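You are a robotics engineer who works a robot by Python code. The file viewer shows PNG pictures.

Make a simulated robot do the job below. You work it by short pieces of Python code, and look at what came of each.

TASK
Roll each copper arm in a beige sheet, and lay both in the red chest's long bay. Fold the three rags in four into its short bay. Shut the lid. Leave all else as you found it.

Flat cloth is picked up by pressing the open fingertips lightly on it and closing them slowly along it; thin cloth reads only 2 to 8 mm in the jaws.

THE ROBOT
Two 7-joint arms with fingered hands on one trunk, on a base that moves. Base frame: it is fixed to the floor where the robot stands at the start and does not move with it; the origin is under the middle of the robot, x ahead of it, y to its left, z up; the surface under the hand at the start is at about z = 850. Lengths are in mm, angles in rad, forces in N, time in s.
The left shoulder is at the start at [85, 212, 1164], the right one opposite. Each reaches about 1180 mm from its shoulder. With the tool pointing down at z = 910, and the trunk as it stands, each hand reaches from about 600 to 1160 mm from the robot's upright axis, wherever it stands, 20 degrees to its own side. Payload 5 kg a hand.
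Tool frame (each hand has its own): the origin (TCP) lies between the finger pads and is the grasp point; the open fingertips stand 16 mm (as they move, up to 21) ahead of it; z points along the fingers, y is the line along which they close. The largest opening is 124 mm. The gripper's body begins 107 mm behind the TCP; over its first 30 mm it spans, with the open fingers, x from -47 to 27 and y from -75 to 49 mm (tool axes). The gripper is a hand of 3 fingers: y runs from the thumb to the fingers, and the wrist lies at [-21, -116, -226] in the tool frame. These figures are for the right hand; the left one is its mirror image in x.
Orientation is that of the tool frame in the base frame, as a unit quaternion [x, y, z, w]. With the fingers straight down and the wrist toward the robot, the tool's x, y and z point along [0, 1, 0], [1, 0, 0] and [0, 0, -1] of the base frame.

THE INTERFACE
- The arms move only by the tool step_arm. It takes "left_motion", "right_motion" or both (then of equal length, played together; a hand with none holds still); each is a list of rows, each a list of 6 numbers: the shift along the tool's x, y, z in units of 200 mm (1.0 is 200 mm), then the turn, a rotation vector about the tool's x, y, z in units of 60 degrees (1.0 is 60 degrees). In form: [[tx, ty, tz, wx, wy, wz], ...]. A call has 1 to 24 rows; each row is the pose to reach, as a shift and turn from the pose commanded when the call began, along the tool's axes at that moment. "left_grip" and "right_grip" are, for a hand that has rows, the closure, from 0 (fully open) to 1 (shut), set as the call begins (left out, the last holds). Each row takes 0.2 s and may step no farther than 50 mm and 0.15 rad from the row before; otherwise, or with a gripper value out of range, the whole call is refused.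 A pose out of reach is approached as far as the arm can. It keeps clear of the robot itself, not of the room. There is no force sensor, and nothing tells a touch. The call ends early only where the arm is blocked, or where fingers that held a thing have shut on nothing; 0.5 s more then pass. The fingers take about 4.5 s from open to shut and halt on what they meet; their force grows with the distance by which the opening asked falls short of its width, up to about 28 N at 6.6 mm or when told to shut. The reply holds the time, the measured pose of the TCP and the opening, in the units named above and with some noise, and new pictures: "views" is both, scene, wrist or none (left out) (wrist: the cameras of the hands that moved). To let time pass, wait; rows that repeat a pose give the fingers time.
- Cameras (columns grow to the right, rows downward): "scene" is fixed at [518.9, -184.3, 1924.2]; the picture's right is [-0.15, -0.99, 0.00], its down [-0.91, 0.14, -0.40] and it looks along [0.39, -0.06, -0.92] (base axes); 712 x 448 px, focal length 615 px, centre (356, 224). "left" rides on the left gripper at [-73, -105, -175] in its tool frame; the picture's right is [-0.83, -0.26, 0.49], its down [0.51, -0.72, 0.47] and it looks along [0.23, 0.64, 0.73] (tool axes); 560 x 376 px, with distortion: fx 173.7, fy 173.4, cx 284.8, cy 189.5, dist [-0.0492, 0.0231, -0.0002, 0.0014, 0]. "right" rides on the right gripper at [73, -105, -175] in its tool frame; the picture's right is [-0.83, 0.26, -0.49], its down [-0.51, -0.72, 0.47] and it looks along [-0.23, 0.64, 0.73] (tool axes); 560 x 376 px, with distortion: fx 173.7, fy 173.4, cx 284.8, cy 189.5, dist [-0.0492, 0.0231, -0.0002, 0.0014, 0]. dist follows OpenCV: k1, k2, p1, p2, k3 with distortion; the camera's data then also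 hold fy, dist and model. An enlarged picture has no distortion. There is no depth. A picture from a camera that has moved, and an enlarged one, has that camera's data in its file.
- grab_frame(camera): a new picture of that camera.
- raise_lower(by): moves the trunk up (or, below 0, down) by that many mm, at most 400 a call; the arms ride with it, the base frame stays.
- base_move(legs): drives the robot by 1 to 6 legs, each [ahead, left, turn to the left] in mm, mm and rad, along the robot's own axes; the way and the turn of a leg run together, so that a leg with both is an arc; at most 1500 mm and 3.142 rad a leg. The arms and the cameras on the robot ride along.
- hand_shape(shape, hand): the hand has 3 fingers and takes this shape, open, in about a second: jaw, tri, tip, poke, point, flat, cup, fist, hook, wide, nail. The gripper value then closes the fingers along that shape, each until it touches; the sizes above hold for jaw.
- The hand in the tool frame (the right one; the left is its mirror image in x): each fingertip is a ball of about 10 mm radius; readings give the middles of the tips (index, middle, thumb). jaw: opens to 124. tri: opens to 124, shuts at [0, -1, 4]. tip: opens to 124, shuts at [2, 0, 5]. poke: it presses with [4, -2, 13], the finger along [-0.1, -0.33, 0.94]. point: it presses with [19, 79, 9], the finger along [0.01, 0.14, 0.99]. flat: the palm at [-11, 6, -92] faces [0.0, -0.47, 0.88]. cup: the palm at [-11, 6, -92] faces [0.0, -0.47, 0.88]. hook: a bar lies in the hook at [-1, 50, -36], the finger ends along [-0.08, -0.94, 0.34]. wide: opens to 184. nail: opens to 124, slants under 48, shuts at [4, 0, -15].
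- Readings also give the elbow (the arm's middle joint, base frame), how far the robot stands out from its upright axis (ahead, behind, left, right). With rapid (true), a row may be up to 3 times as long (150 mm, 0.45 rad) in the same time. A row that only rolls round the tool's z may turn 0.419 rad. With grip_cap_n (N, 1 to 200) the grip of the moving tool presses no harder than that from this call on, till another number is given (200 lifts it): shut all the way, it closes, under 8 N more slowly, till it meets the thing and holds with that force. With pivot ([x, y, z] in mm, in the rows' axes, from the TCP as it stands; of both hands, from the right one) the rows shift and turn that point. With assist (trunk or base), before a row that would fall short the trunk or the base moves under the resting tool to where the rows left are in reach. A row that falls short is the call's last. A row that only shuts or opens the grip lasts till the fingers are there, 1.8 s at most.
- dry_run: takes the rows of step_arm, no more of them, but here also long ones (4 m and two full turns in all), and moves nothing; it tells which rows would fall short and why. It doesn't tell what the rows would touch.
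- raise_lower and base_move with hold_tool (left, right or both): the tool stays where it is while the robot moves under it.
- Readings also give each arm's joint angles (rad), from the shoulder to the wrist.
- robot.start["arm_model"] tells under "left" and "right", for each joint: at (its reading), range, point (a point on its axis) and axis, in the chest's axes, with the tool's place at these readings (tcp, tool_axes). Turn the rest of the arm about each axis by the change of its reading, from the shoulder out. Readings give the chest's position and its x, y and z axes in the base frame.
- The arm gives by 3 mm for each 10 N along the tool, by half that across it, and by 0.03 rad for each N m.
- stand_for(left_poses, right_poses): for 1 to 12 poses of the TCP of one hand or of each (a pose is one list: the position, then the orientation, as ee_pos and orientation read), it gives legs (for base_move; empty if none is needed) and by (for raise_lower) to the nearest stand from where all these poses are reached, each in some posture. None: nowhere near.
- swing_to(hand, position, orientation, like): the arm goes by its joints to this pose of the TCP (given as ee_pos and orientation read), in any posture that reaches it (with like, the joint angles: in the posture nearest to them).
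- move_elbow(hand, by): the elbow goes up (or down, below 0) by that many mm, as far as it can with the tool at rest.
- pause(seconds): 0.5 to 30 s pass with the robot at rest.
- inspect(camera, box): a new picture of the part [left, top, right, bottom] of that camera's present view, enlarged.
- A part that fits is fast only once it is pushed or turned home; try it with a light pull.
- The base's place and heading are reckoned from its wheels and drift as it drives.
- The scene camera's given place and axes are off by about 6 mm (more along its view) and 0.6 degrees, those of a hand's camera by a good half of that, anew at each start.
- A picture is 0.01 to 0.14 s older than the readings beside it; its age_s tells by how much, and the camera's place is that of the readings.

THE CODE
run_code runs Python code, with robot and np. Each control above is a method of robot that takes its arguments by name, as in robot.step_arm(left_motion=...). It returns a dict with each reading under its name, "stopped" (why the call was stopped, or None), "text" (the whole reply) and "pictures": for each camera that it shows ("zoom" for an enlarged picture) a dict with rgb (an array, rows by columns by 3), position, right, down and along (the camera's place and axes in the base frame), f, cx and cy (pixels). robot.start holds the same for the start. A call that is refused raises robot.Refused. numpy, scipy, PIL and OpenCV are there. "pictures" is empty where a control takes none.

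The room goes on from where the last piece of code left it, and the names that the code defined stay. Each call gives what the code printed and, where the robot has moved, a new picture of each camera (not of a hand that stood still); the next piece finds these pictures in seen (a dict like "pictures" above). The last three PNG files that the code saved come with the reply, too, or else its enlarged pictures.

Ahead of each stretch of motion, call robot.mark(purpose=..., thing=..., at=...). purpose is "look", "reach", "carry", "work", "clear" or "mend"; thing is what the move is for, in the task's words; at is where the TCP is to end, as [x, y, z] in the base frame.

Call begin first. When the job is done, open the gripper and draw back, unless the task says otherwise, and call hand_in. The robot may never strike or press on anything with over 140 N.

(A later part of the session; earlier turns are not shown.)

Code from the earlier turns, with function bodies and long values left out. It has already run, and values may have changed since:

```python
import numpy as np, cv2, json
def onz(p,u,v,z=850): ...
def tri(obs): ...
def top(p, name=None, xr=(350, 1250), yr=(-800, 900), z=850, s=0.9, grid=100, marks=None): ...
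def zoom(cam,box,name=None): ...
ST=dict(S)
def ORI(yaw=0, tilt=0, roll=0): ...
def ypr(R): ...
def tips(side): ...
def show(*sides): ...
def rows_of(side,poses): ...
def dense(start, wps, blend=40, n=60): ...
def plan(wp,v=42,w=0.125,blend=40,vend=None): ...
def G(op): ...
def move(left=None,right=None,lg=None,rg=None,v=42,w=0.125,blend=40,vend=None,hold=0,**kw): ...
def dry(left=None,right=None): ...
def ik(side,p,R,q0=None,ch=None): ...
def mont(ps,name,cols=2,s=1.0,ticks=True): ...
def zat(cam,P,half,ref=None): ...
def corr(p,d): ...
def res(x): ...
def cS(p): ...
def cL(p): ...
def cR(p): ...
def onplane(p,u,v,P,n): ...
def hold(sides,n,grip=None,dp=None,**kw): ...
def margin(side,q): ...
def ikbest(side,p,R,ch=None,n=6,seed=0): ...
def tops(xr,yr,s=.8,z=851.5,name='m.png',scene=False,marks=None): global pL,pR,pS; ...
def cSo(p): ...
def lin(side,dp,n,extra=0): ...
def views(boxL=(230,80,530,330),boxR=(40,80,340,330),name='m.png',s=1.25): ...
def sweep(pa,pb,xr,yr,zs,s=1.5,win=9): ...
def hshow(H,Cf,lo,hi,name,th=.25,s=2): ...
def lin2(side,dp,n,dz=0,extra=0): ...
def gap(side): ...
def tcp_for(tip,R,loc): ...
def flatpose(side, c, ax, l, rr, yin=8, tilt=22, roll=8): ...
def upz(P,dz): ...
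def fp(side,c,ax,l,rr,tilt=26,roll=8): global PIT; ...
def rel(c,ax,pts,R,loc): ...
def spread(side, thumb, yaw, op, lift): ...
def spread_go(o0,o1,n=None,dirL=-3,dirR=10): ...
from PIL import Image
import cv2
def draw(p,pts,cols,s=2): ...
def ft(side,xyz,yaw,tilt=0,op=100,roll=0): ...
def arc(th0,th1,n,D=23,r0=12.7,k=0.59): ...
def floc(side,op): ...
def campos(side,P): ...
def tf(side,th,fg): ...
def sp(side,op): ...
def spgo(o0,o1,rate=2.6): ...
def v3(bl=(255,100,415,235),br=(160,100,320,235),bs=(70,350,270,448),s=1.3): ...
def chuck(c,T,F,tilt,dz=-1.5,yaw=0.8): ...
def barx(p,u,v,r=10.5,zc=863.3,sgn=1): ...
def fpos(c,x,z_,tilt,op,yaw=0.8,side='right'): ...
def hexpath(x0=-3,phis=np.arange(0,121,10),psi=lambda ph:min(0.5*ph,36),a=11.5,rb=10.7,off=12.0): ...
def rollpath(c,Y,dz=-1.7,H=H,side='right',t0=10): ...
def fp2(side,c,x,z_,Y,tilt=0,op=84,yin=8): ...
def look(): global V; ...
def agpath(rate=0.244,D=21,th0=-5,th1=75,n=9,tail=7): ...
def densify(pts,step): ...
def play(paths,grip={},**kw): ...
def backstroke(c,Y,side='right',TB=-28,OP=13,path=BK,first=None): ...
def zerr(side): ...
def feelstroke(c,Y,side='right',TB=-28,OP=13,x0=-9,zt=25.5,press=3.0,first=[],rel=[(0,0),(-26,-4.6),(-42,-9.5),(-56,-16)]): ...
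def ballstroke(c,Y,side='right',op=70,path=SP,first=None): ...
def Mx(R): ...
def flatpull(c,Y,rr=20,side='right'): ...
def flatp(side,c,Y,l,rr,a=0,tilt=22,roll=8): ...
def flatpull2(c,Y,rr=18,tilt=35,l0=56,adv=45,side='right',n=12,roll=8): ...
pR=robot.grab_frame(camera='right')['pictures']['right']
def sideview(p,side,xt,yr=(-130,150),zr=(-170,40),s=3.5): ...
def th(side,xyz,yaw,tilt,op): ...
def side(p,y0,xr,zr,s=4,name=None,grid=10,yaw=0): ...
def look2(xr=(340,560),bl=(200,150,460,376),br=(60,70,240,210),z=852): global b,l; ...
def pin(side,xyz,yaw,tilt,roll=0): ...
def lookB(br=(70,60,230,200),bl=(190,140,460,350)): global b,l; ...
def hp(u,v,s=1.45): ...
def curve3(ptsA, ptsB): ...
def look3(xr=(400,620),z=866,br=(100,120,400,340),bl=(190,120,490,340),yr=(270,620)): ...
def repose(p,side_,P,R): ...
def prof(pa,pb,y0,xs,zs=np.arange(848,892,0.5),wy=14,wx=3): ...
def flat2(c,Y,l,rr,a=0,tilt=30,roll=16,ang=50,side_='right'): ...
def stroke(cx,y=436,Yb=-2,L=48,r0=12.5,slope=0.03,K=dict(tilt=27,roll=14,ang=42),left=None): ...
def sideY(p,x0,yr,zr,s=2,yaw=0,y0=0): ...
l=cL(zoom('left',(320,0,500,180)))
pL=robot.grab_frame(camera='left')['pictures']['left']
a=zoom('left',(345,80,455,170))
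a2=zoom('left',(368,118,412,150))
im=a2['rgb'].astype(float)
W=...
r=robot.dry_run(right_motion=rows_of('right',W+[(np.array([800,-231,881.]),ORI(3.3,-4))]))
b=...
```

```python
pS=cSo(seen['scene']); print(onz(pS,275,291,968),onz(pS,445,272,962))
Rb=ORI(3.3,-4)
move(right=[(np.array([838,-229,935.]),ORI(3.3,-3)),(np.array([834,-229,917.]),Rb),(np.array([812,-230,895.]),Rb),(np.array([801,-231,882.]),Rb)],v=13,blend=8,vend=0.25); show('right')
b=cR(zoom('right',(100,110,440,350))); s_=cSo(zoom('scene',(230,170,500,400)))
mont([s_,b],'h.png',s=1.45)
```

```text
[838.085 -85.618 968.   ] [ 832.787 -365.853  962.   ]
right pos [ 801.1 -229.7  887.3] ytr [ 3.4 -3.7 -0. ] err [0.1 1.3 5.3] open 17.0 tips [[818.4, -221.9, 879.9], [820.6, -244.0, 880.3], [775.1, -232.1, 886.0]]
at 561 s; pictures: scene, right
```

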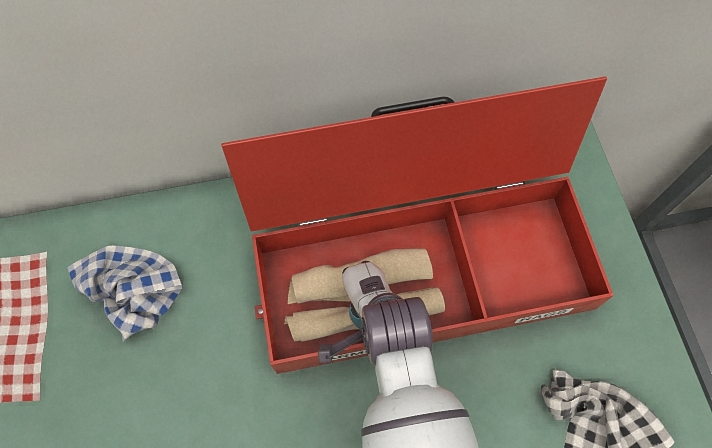

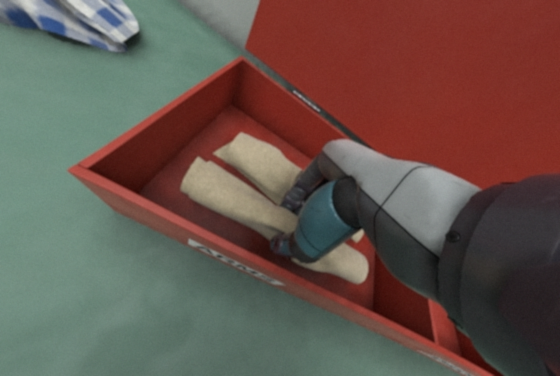

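```python
robot.mark(purpose='clear',thing='second roll',at=[760,-120,1030])
P=(np.array([802,-231,887.]),Rb)
play({'right':[P,P,P,(np.array([803,-231,888.]),Rb),(np.array([803,-231,889.]),Rb),(np.array([803,-231,890.]),Rb),(np.array([803,-231,891.]),Rb)]},{'right':G(46)}); show('right')
move(right=[(np.array([804,-231,915.]),Rb),(np.array([803,-228,975.]),ORI(3.3,-2))],v=16,blend=20,vend=0.8); show('right')
b=cR(zoom('right',(100,110,440,350))); Image.fromarray(cv2.resize(b['rgb'],None,fx=2,fy=2,interpolation=cv2.INTER_CUBIC)).save('h.png')
```

```text
right pos [ 803.6 -229.8  891.5] ytr [ 3.4 -4.   0.1] err [0.6 1.2 0.5] open 47.2 tips [[835.9, -218.3, 883.3], [837.5, -242.4, 882.8], [769.7, -232.2, 890.5]]
right pos [ 803.2 -227.4  974.8] ytr [ 3.4 -2.2 -0.1] err [ 0.2  0.6 -0.2] open 47.2 tips [[835.7, -215.9, 967.6], [837.4, -240.0, 967.2], [769.4, -229.8, 972.7]]
at 565 s; pictures: scene, right, h.png
```

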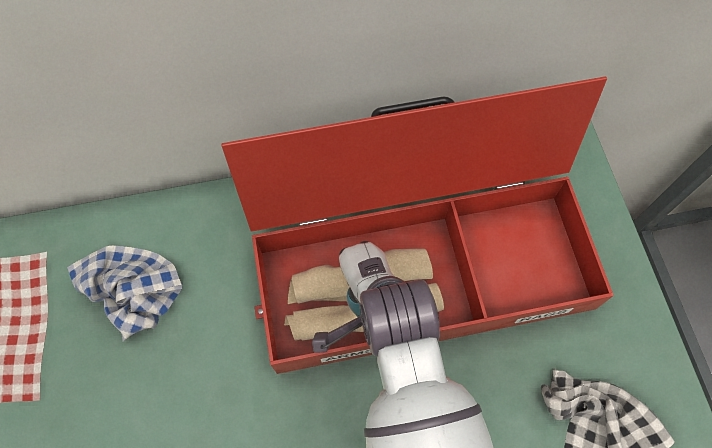

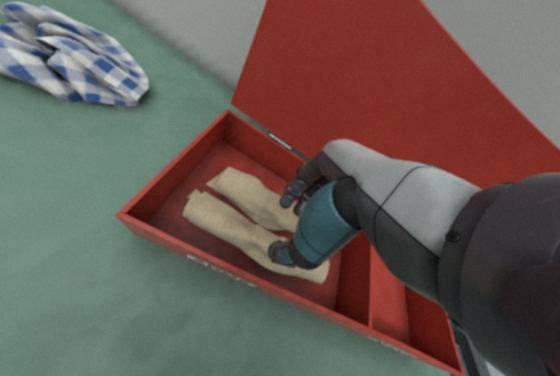

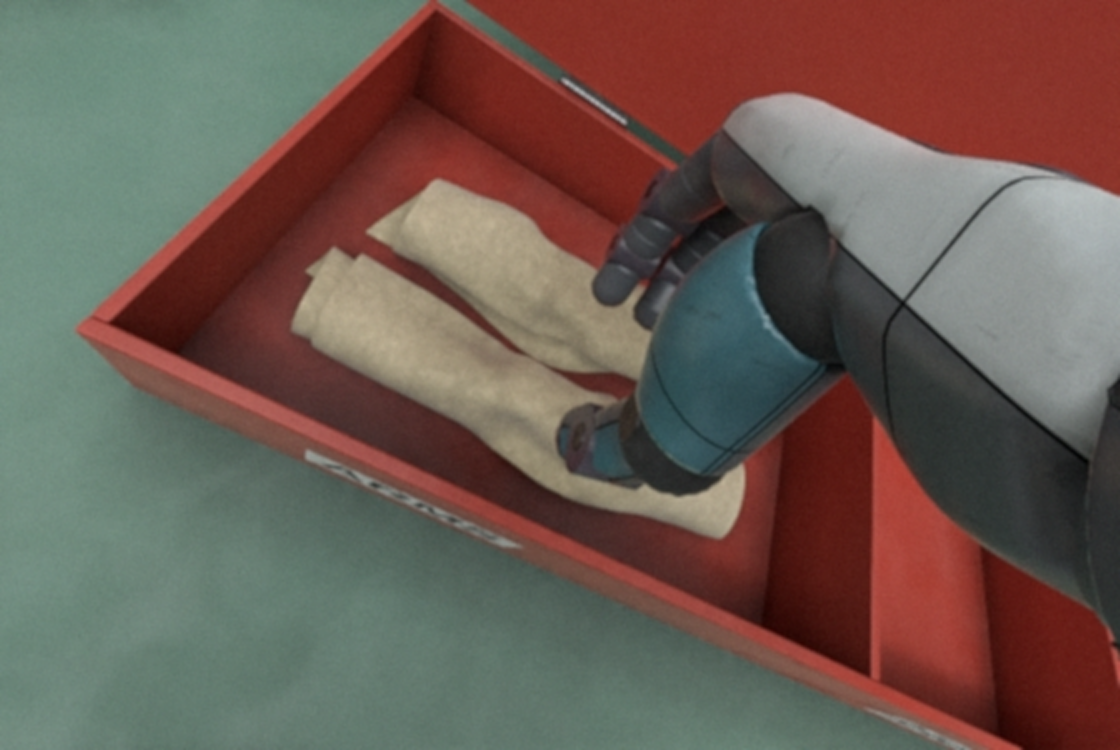

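```python
s1=cSo(zoom('scene',(55,230,205,350))); s2=cSo(zoom('scene',(525,355,690,448)))
r1=cR(zoom('right',(0,0,170,125))); l1=cL(zoom('left',(240,100,380,220)))
mont([s1,r1,s2,l1],'h.png',s=1.45)
tops((380,1100),(-50,800),s=0.95,z=852)
```

```text
at 565 s; pictures: m.png
```

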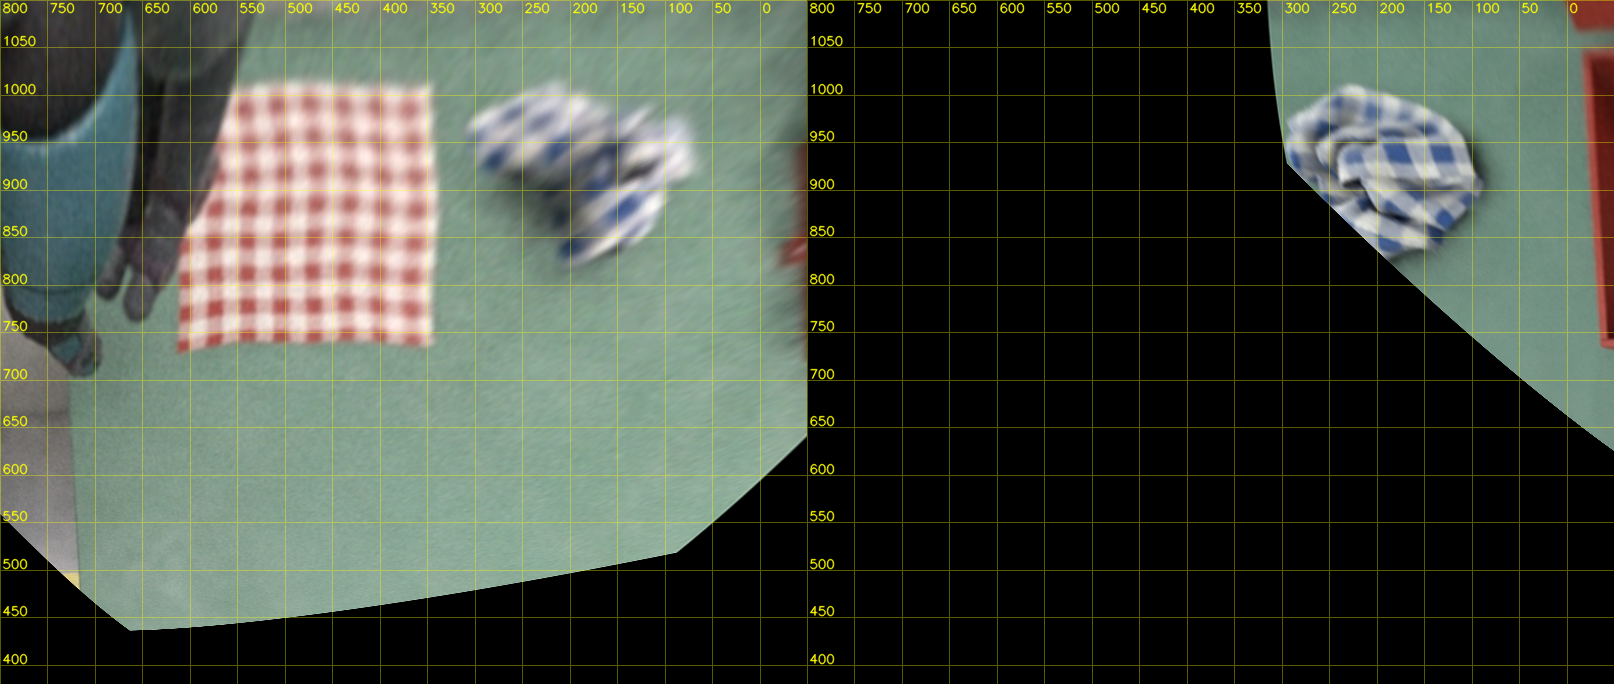

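```python
mont([s1,r1],'h.png',s=1.3); mont([s2,l1],'s.png',s=1.3)
top(cSo(zoom('scene',(55,230,205,350))),'m.png',xr=(790,1030),yr=(60,330),z=862,s=3.5,grid=20);
```

```text
at 565 s; pictures: h.png, s.png, m.png
```

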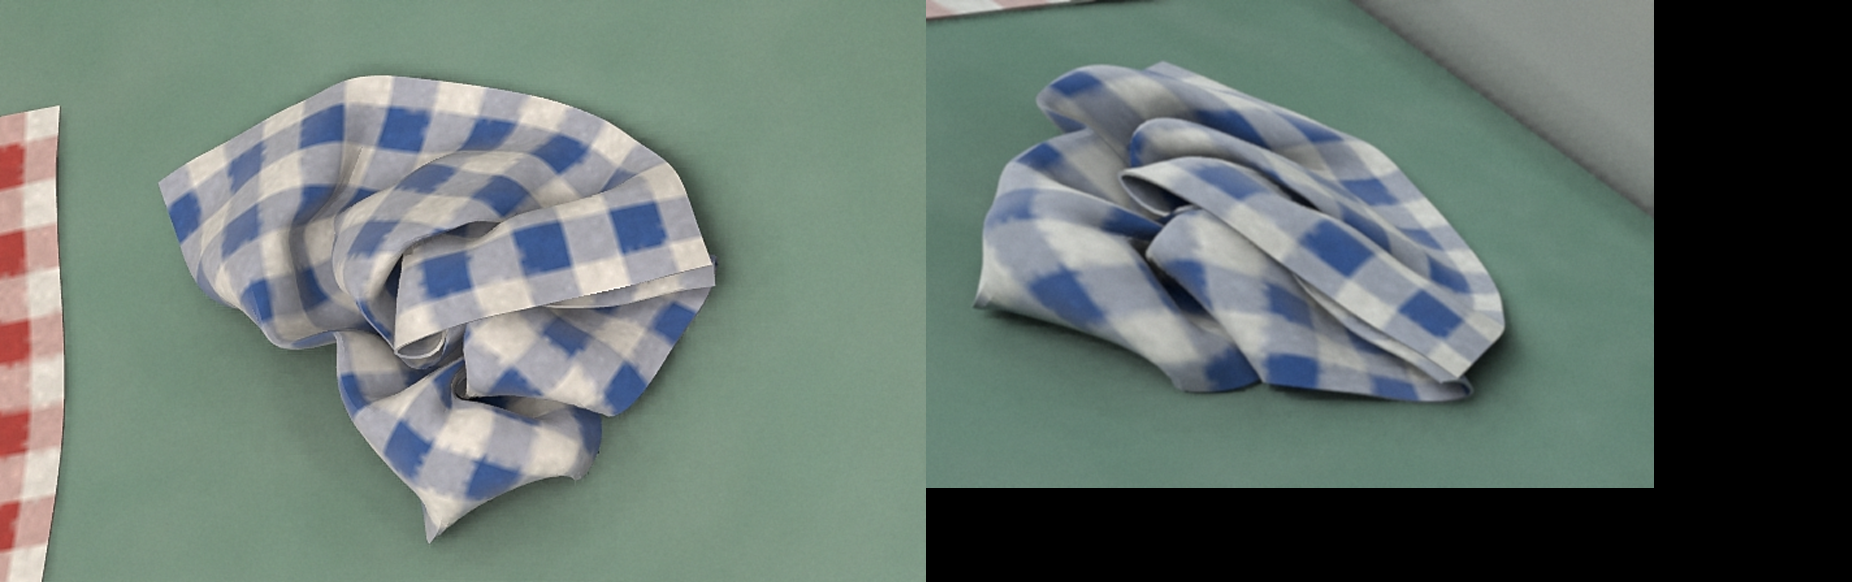

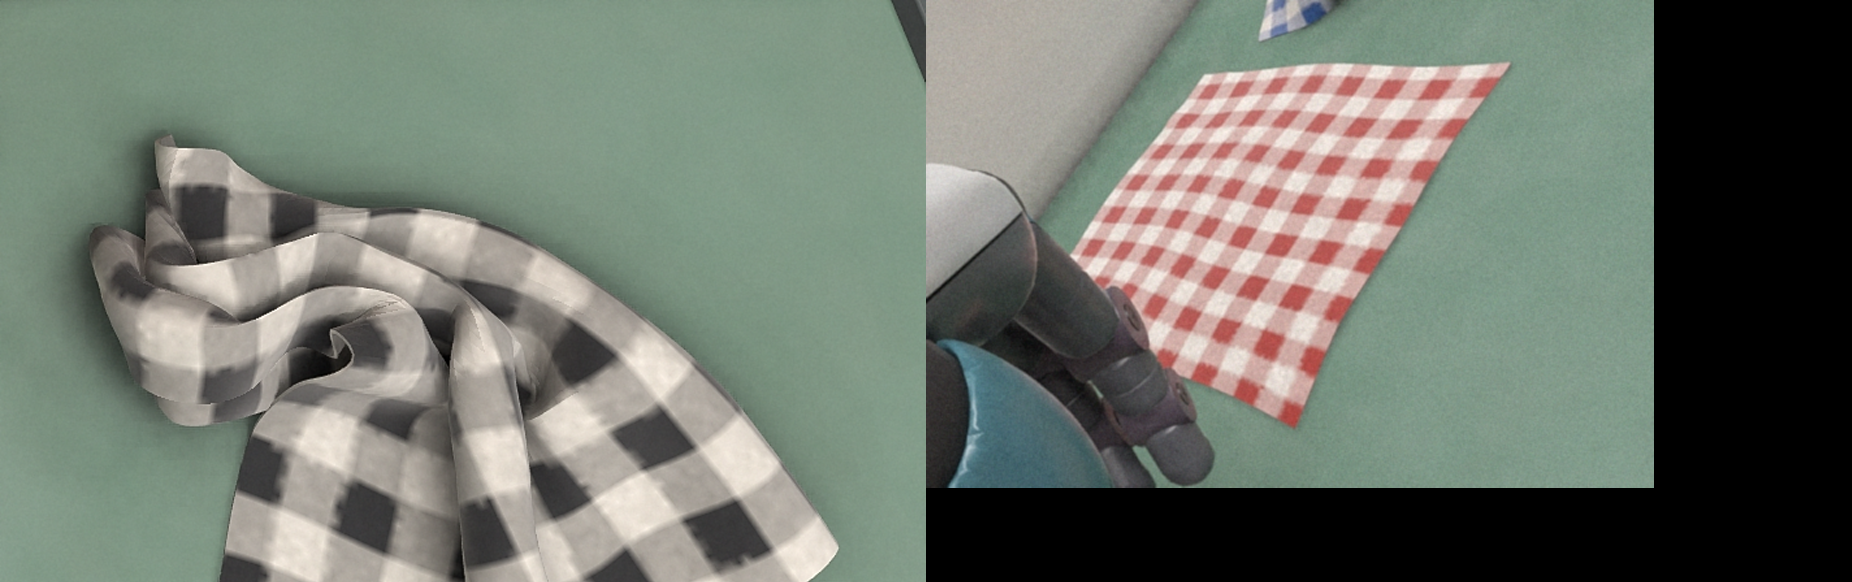

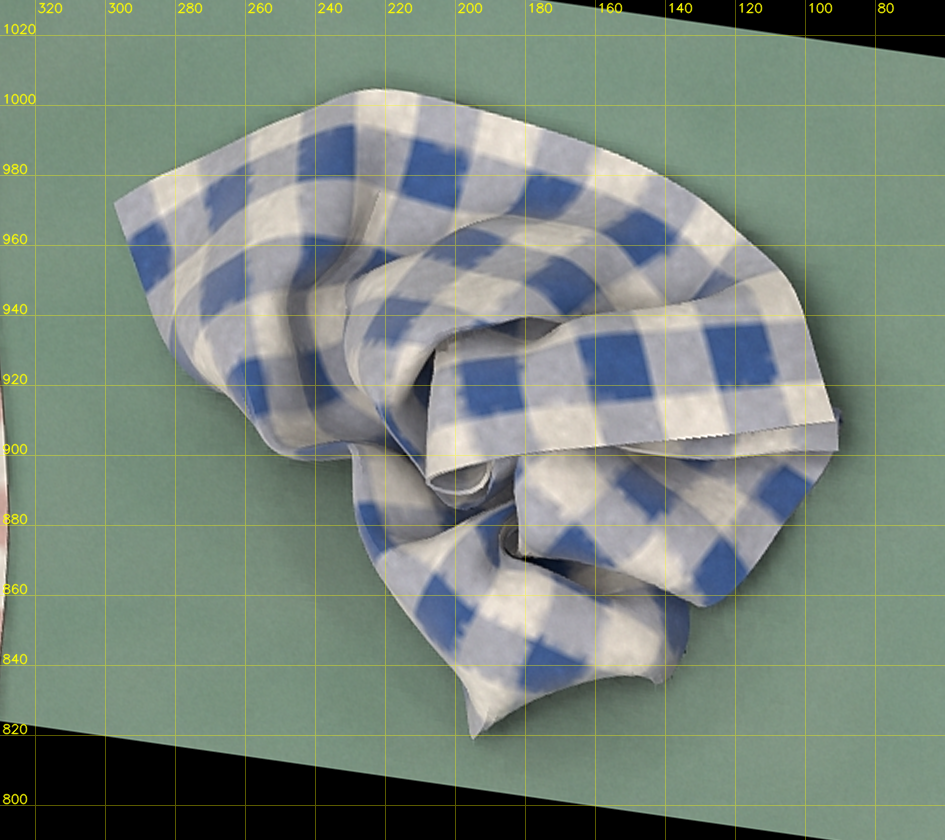

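```python
def xe(y): return 398-0.056*(y-440)
robot.mark(purpose='reach',thing='red rag',at=[772,480,866])
move(left=[(np.array([700,660,965.]),ORI(-26,4)),(np.array([740,615,930.]),ORI(-14,3)),th('left',(745,590,893),-6,1.5,30)],
     right=[(np.array([790,-120,1020.]),ORI(3,0)),(np.array([760,250,975.]),ORI(5,1)),th('right',(747,366,895),6,1.5,30)],lg=G(30),rg=G(30),v=44,blend=60)
show()
tops((660,1060),(280,680),s=1.9,z=851.5)
```

```text
left pos [771.3 587.  895.1] ytr [-6.2  1.6 -0.1] err [ 1.2 -0.7 -0.9] open 28.9 tips [[795.4, 576.4, 889.8], [797.5, 600.8, 890.2], [745.1, 589.7, 891.5]]
right pos [771.7 370.  898.7] ytr [5.8 1.4 0.1] err [-0.3  1.   0.7] open 29.4 tips [[794.8, 381.1, 893.7], [798.4, 358.7, 893.5], [745.9, 366.9, 894.8]]
at 569 s; pictures: scene, right, left, m.png
```

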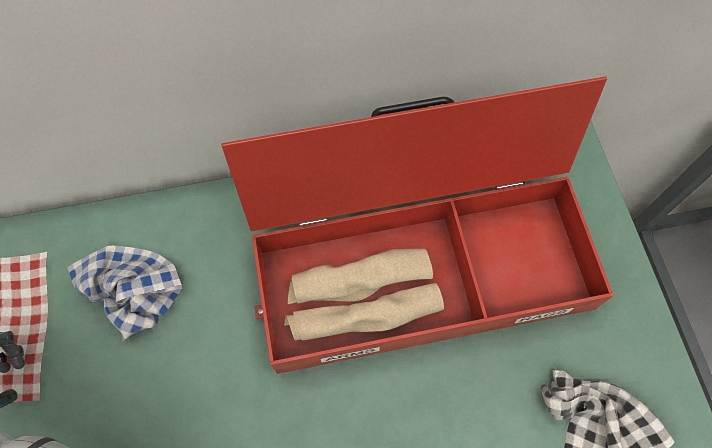

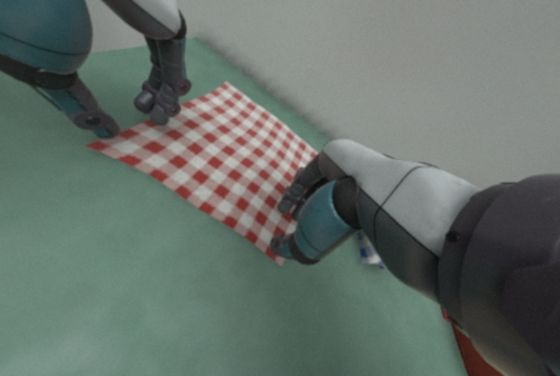

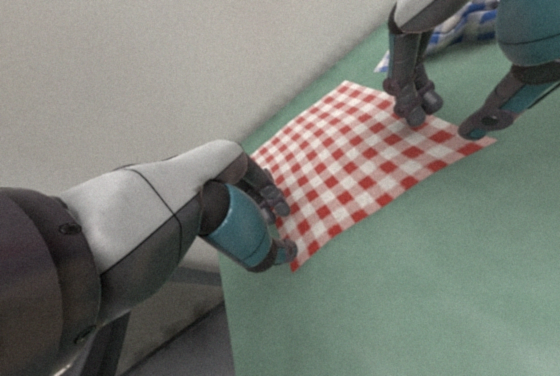

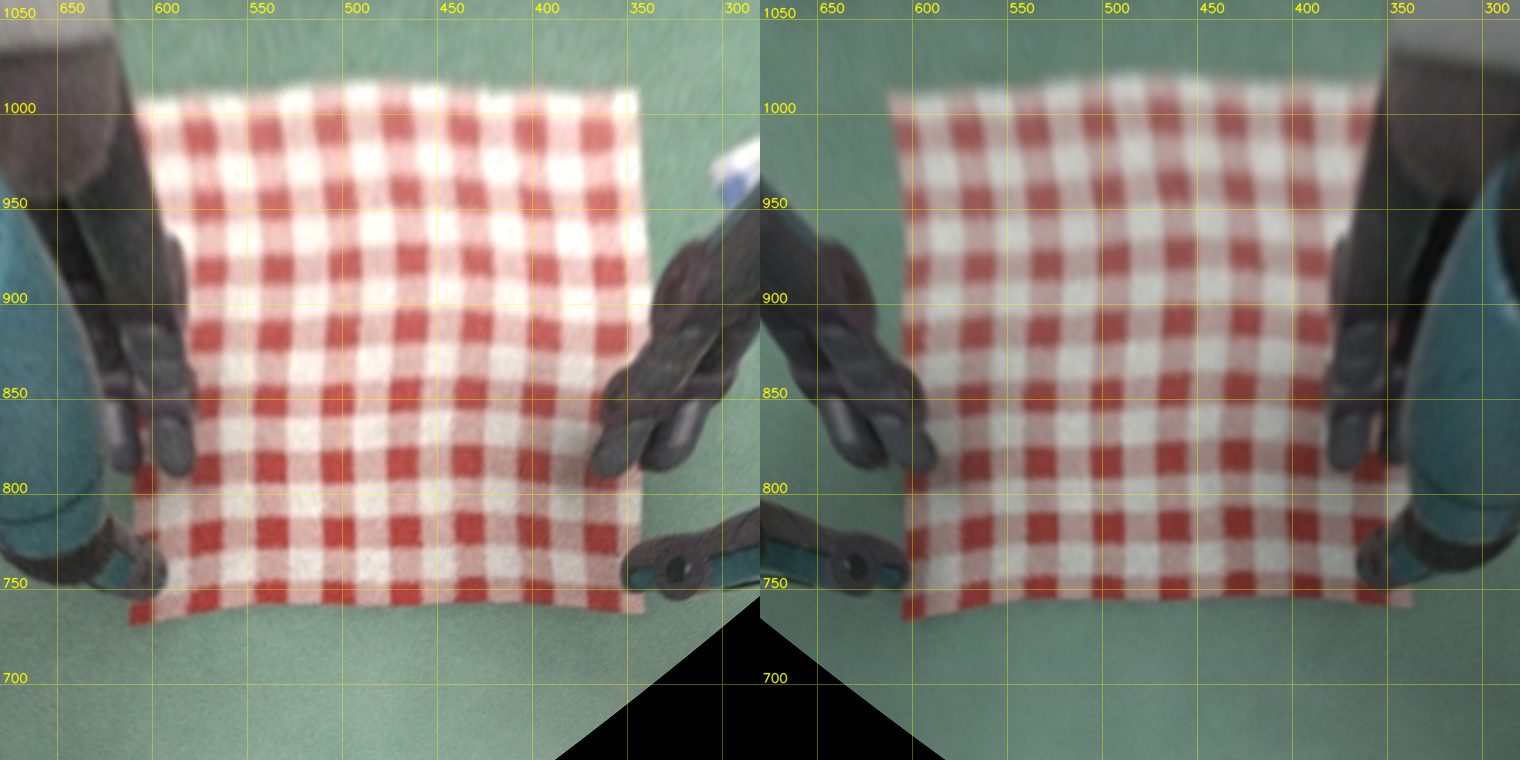

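```python
import time
show()
pS=robot.grab_frame(camera='scene')['pictures']['scene']
Image.fromarray(pS['rgb']).resize((1424,896),Image.BICUBIC).save('s.png')
tops((660,1060),(280,680),s=1.6)
mont([pL,pR],'h.png',s=1.45)
```

```text
left pos [771.3 587.  895.1] ytr [-6.2  1.6 -0.1] err [ 1.2 -0.7 -0.9] open 28.9 tips [[795.4, 576.4, 889.8], [797.5, 600.8, 890.2], [745.1, 589.7, 891.5]]
right pos [771.7 370.  898.7] ytr [5.8 1.4 0.1] err [-0.3  1.   0.7] open 29.4 tips [[794.8, 381.1, 893.7], [798.4, 358.7, 893.5], [745.9, 366.9, 894.8]]
at 569 s; pictures: s.png, m.png, h.png
```

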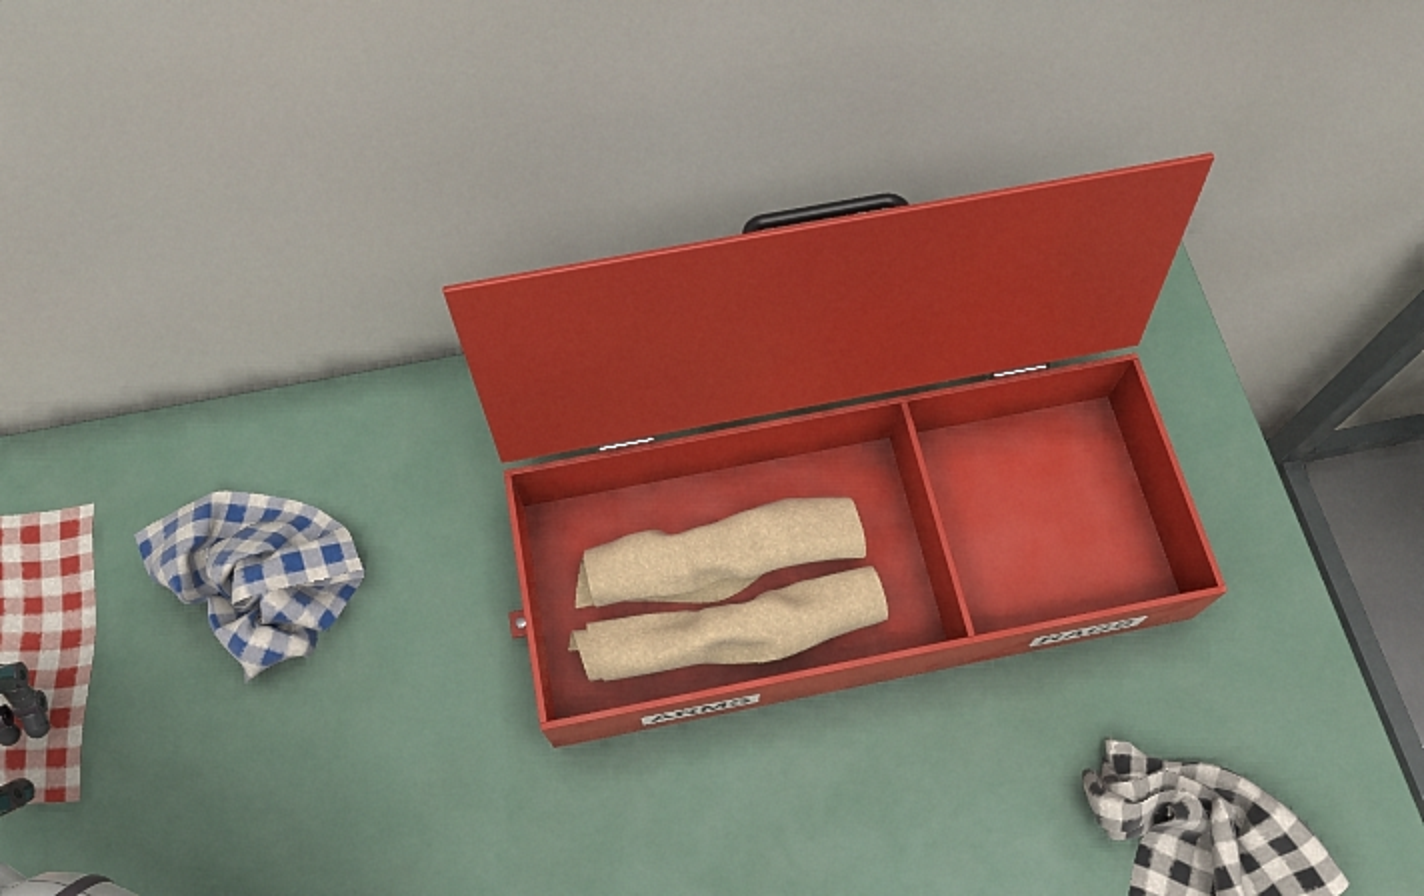

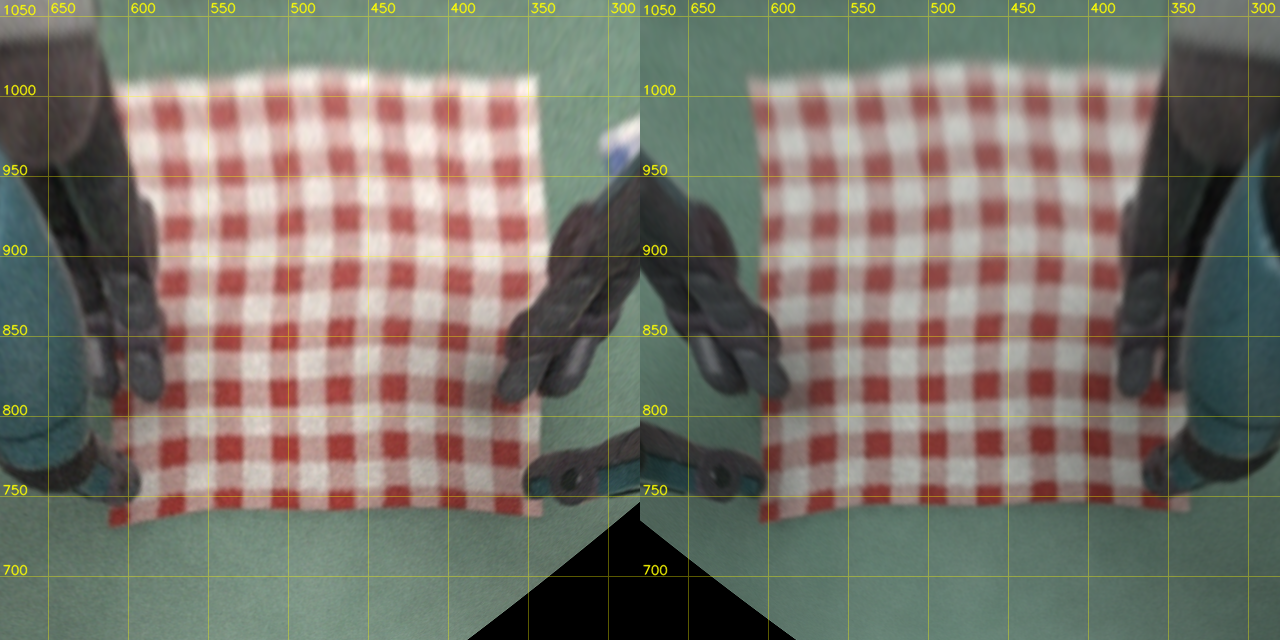

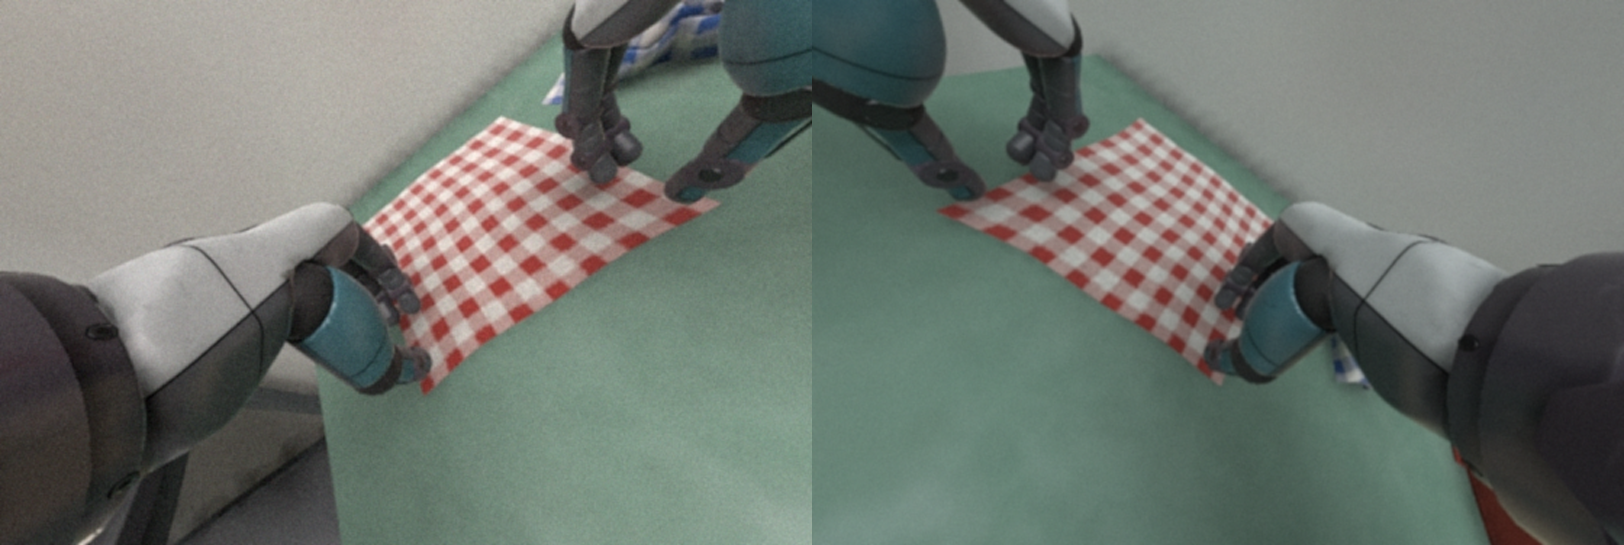

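```python
robot.mark(purpose='reach',thing='red rag',at=[771,588,865])
L0=th('left',(746,590,862),-6,1.5,30); R0_=th('right',(749,366,865),6,1.5,30)
print(L0[0],R0_[0])
move([L0],[R0_],v=25)
show(); print(zerr('left'),zerr('right'))
```

```text
[771.096 587.717 865.   ] [774.023 368.985 868.   ]
left pos [772.4 586.  867.2] ytr [-6.2  1.7 -0. ] err [ 1.3 -1.7  2.2] open 29.2 tips [[796.5, 575.4, 862.0], [798.9, 599.0, 862.6], [748.5, 589.8, 863.6]]
right pos [773.1 370.4 870.5] ytr [6.  1.6 0.1] err [-0.9  1.4  2.5] open 29.4 tips [[796.2, 381.5, 865.5], [799.8, 359.2, 865.4], [747.5, 366.9, 867.3]]
2.2000644792709636 2.500064479270918
at 570 s; pictures: scene, right, left
```

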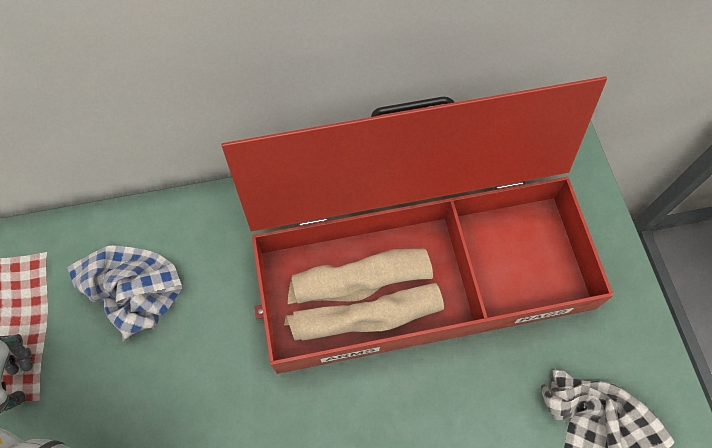

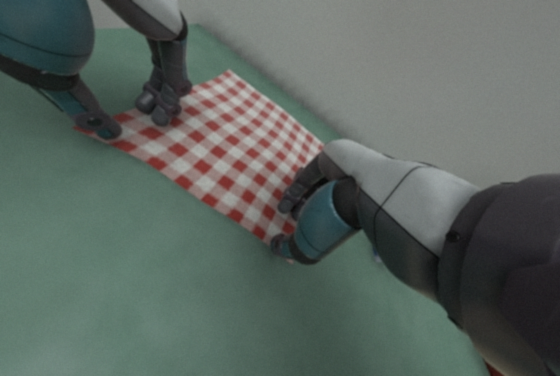

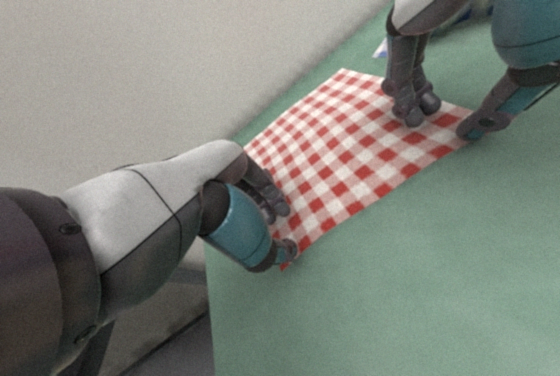

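```python
robot.mark(purpose='work',thing='red rag',at=[406,588,865])
L1=th('left',(746-190,590,862),-6,3,30); R1=th('right',(749-186,366,864.3),6,3,30)
move([L1],[R1],v=30,vend=0.6)
show(); print(zerr('left'),zerr('right'))
tops((480,880),(280,680),s=1.6)
```

```text
left pos [582.4 587.  867.4] ytr [-6.1  3.   0. ] err [ 1.4 -0.7  1.7] open 31.1 tips [[606.7, 576.4, 862.8], [608.9, 600.1, 863.4], [555.4, 589.3, 862.6]]
right pos [587.3 368.7 870.5] ytr [5.7 3.  0.1] err [-0.6 -0.3  2.5] open 30.2 tips [[610.9, 379.5, 866.3], [614.1, 357.4, 866.0], [560.1, 365.6, 865.8]]
1.7414978420658827 2.541497842065951
at 572 s; pictures: scene, right, left, m.png
```

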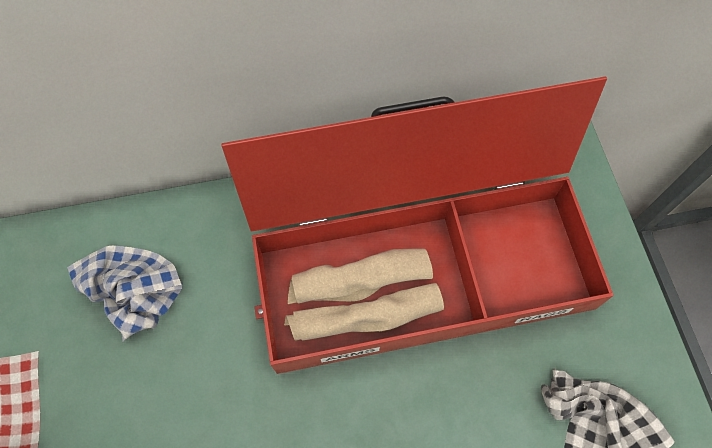

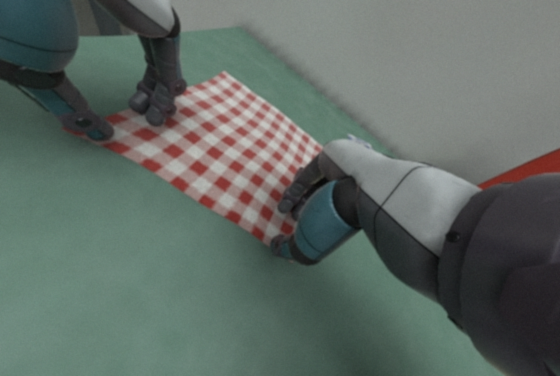

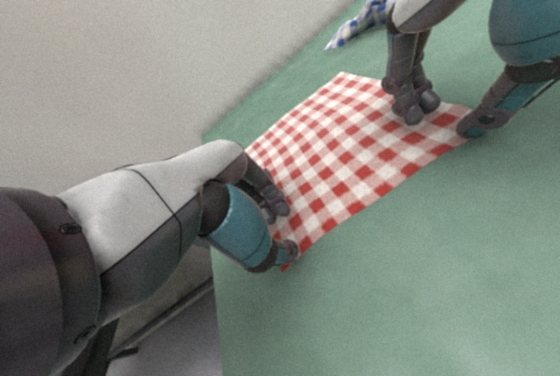

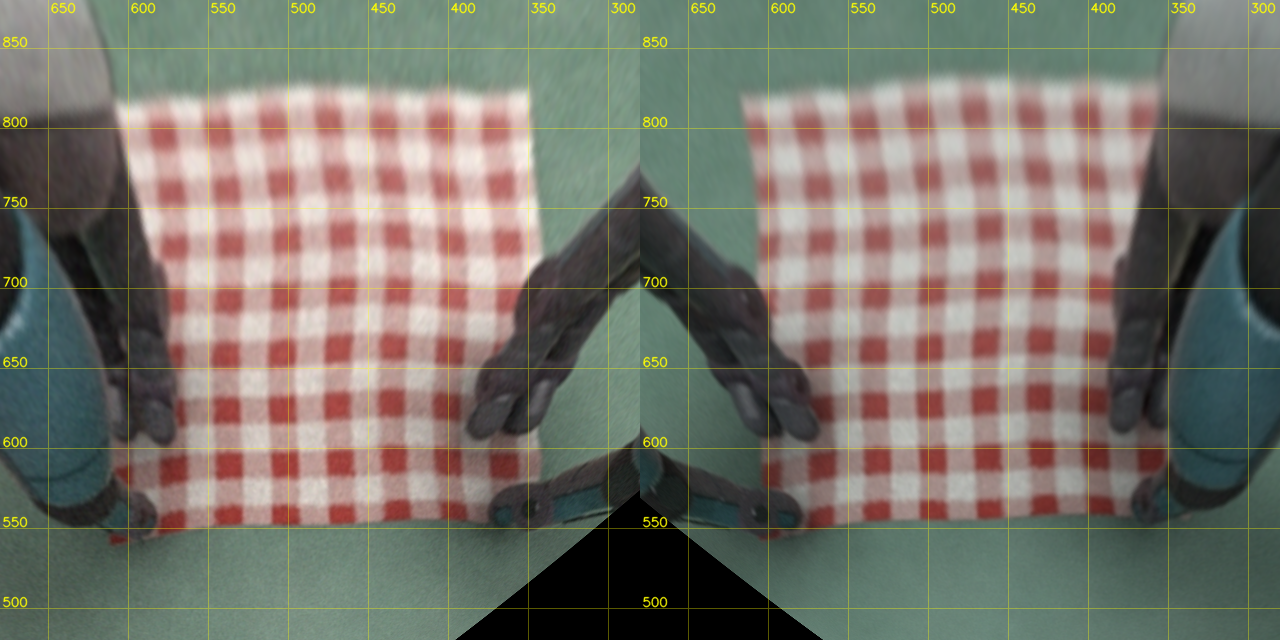

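```python
L2=th('left',(556-177,590,861.7),-6,3,30); R2=th('right',(563-177,366,864.6),6,3,30)
move([L2],[R2],v=30)
print(zerr('left'),zerr('right'))
robot.mark(purpose='reach',thing='red rag',at=[375,590,880])
yl,yr_=596,358
L3=th('left',(378,590,880),-6,8,36); R3=th('right',(385,366,883),6,8,36)
L4=th('left',(xe(yl)-48,yl,868),-8,50,56); R4=th('right',(xe(yr_)-48,yr_,870),8,50,56)
r=dry([L3,L4],[R3,R4])
move([L3,L4],[R3,R4],lg=G(56),rg=G(56),v=30,blend=10)
show()
look3(xr=(340,520),z=850,yr=(300,650))
```

```text
-0.1585021579340946 1.14149784206586
every row is in reach
left fingertips at the last pose, as now bent (base frame): [[385.0, 583.0, 913.0], [388.0, 605.0, 913.0], [352.0, 595.0, 875.0]]
right fingertips at the last pose, as now bent (base frame): [[396.0, 373.0, 915.0], [400.0, 351.0, 916.0], [363.0, 360.0, 879.0]]
left pos [365.1 593.1 897.5] ytr [-8.1 49.8 -0.4] err [ 0.9 -0.2 -1.1] open 54.3 tips [[392.4, 582.1, 922.1], [396.2, 605.3, 922.2], [341.5, 595.8, 867.0]]
right pos [376.6 362.8 900.7] ytr [ 8.  49.8 -0. ] err [-0.8  1.1  0.1] open 53.7 tips [[403.7, 376.3, 925.3], [408.1, 353.2, 926.0], [354.5, 358.0, 869.1]]
at 577 s; pictures: scene, right, left, h.png, m.png
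```

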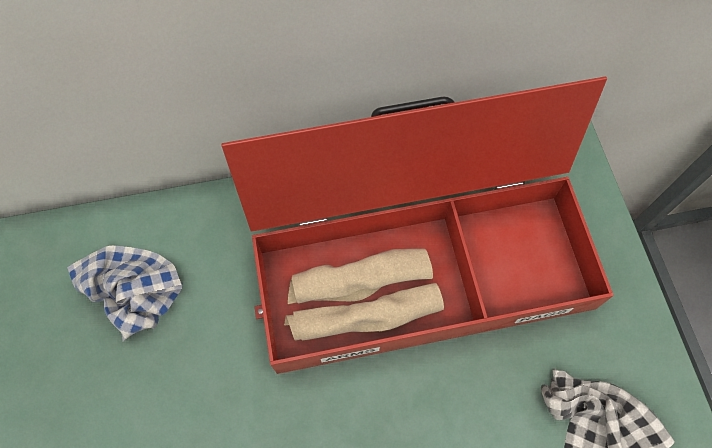

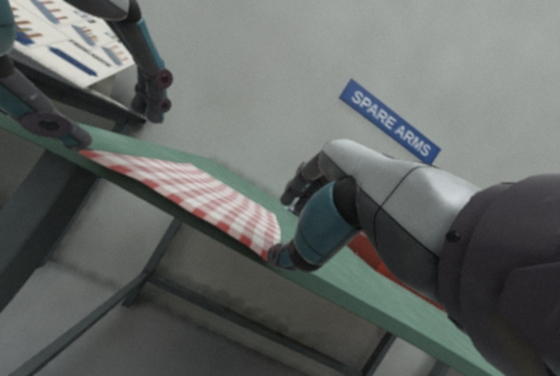

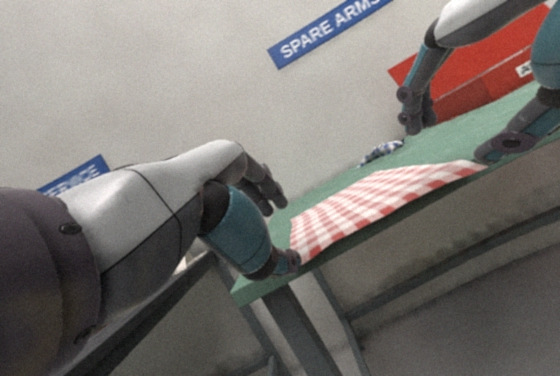

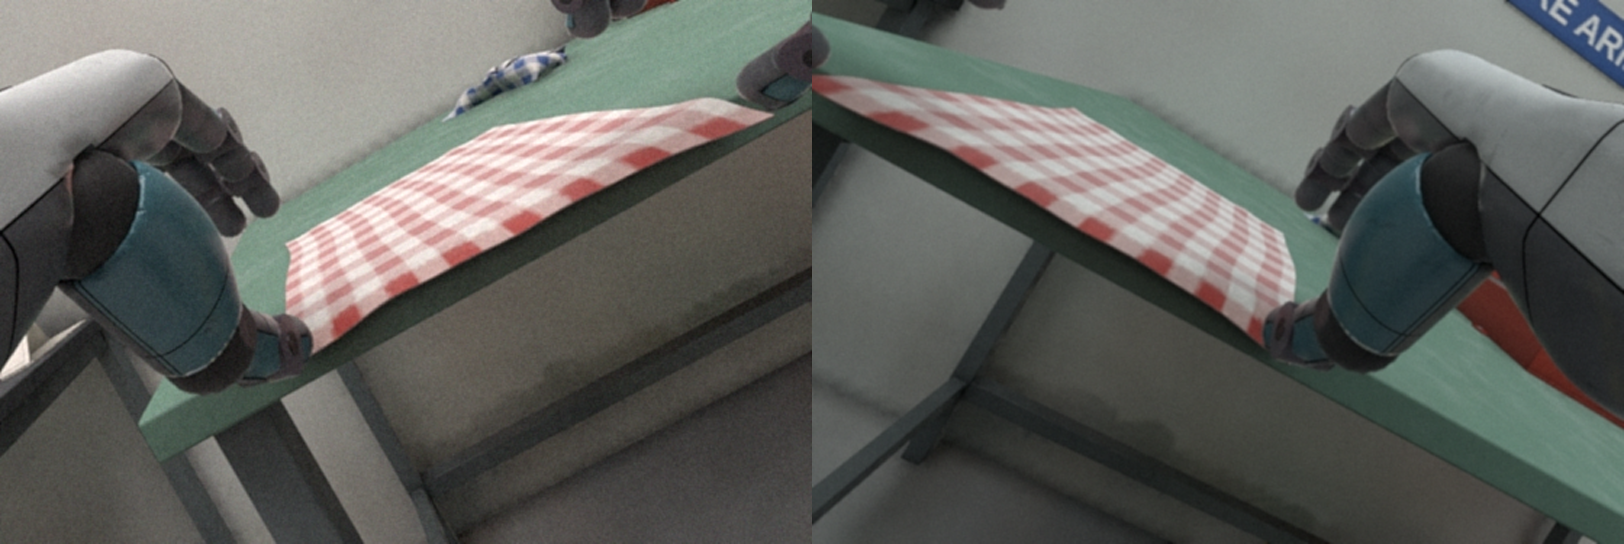

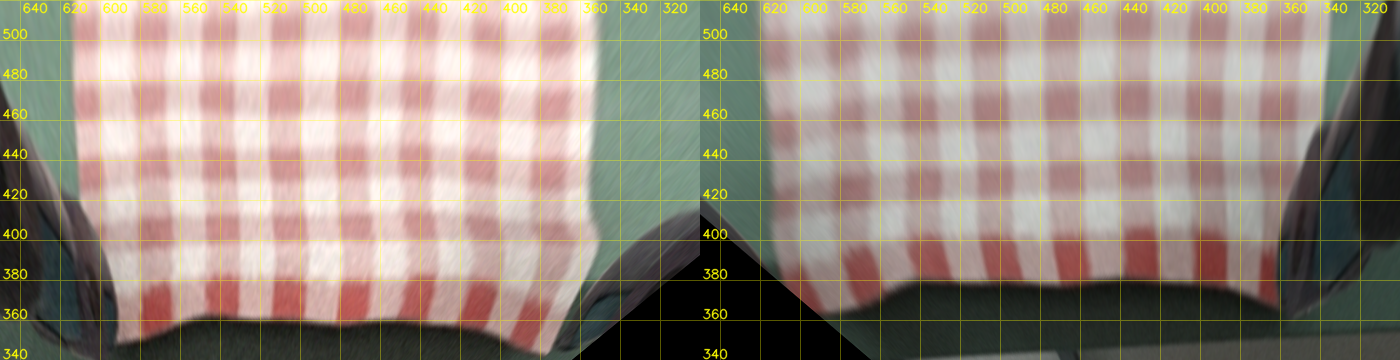

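```python
Lp=[(345,323),(402,285),(460,252),(525,220),(580,190),(645,157),(712,128)]
Rp=[(900,122),(975,158),(1040,196),(1095,230),(1155,264),(1210,297),(1257,322)]
for a_,b_ in zip(Lp,Rp):
    X,e=tri([hp(*a_),hp(*b_)]); print(X.round(1),e, round(xe(X[1]),1))
print(l['position'],b['position'])
mont([side(l,358,(340,440),(810,880),s=6),side(b,596,(340,440),(810,880),s=6),side(l,343,(340,440),(810,880),s=6),side(b,611,(340,440),(810,880),s=6)],'m.png')
```

```text
[391.3 576.  841.6] [3.9, 3.9] 390.4
[394.4 537.6 843.9] [3.9, 3.9] 392.5
[396.9 500.6 843.3] [3.5, 3.5] 394.6
[388.8 464.5 845.3] [3.7, 3.7] 396.6
[396.2 429.4 842.7] [3.9, 3.9] 398.6
[394.1 394.1 842.8] [4.1, 4.1] 400.6
[385.6 366.  845.2] [6.0, 6.0] 402.1
[157.298 544.411 935.548] [164.808 405.85  935.503]
at 577 s; pictures: m.png
```

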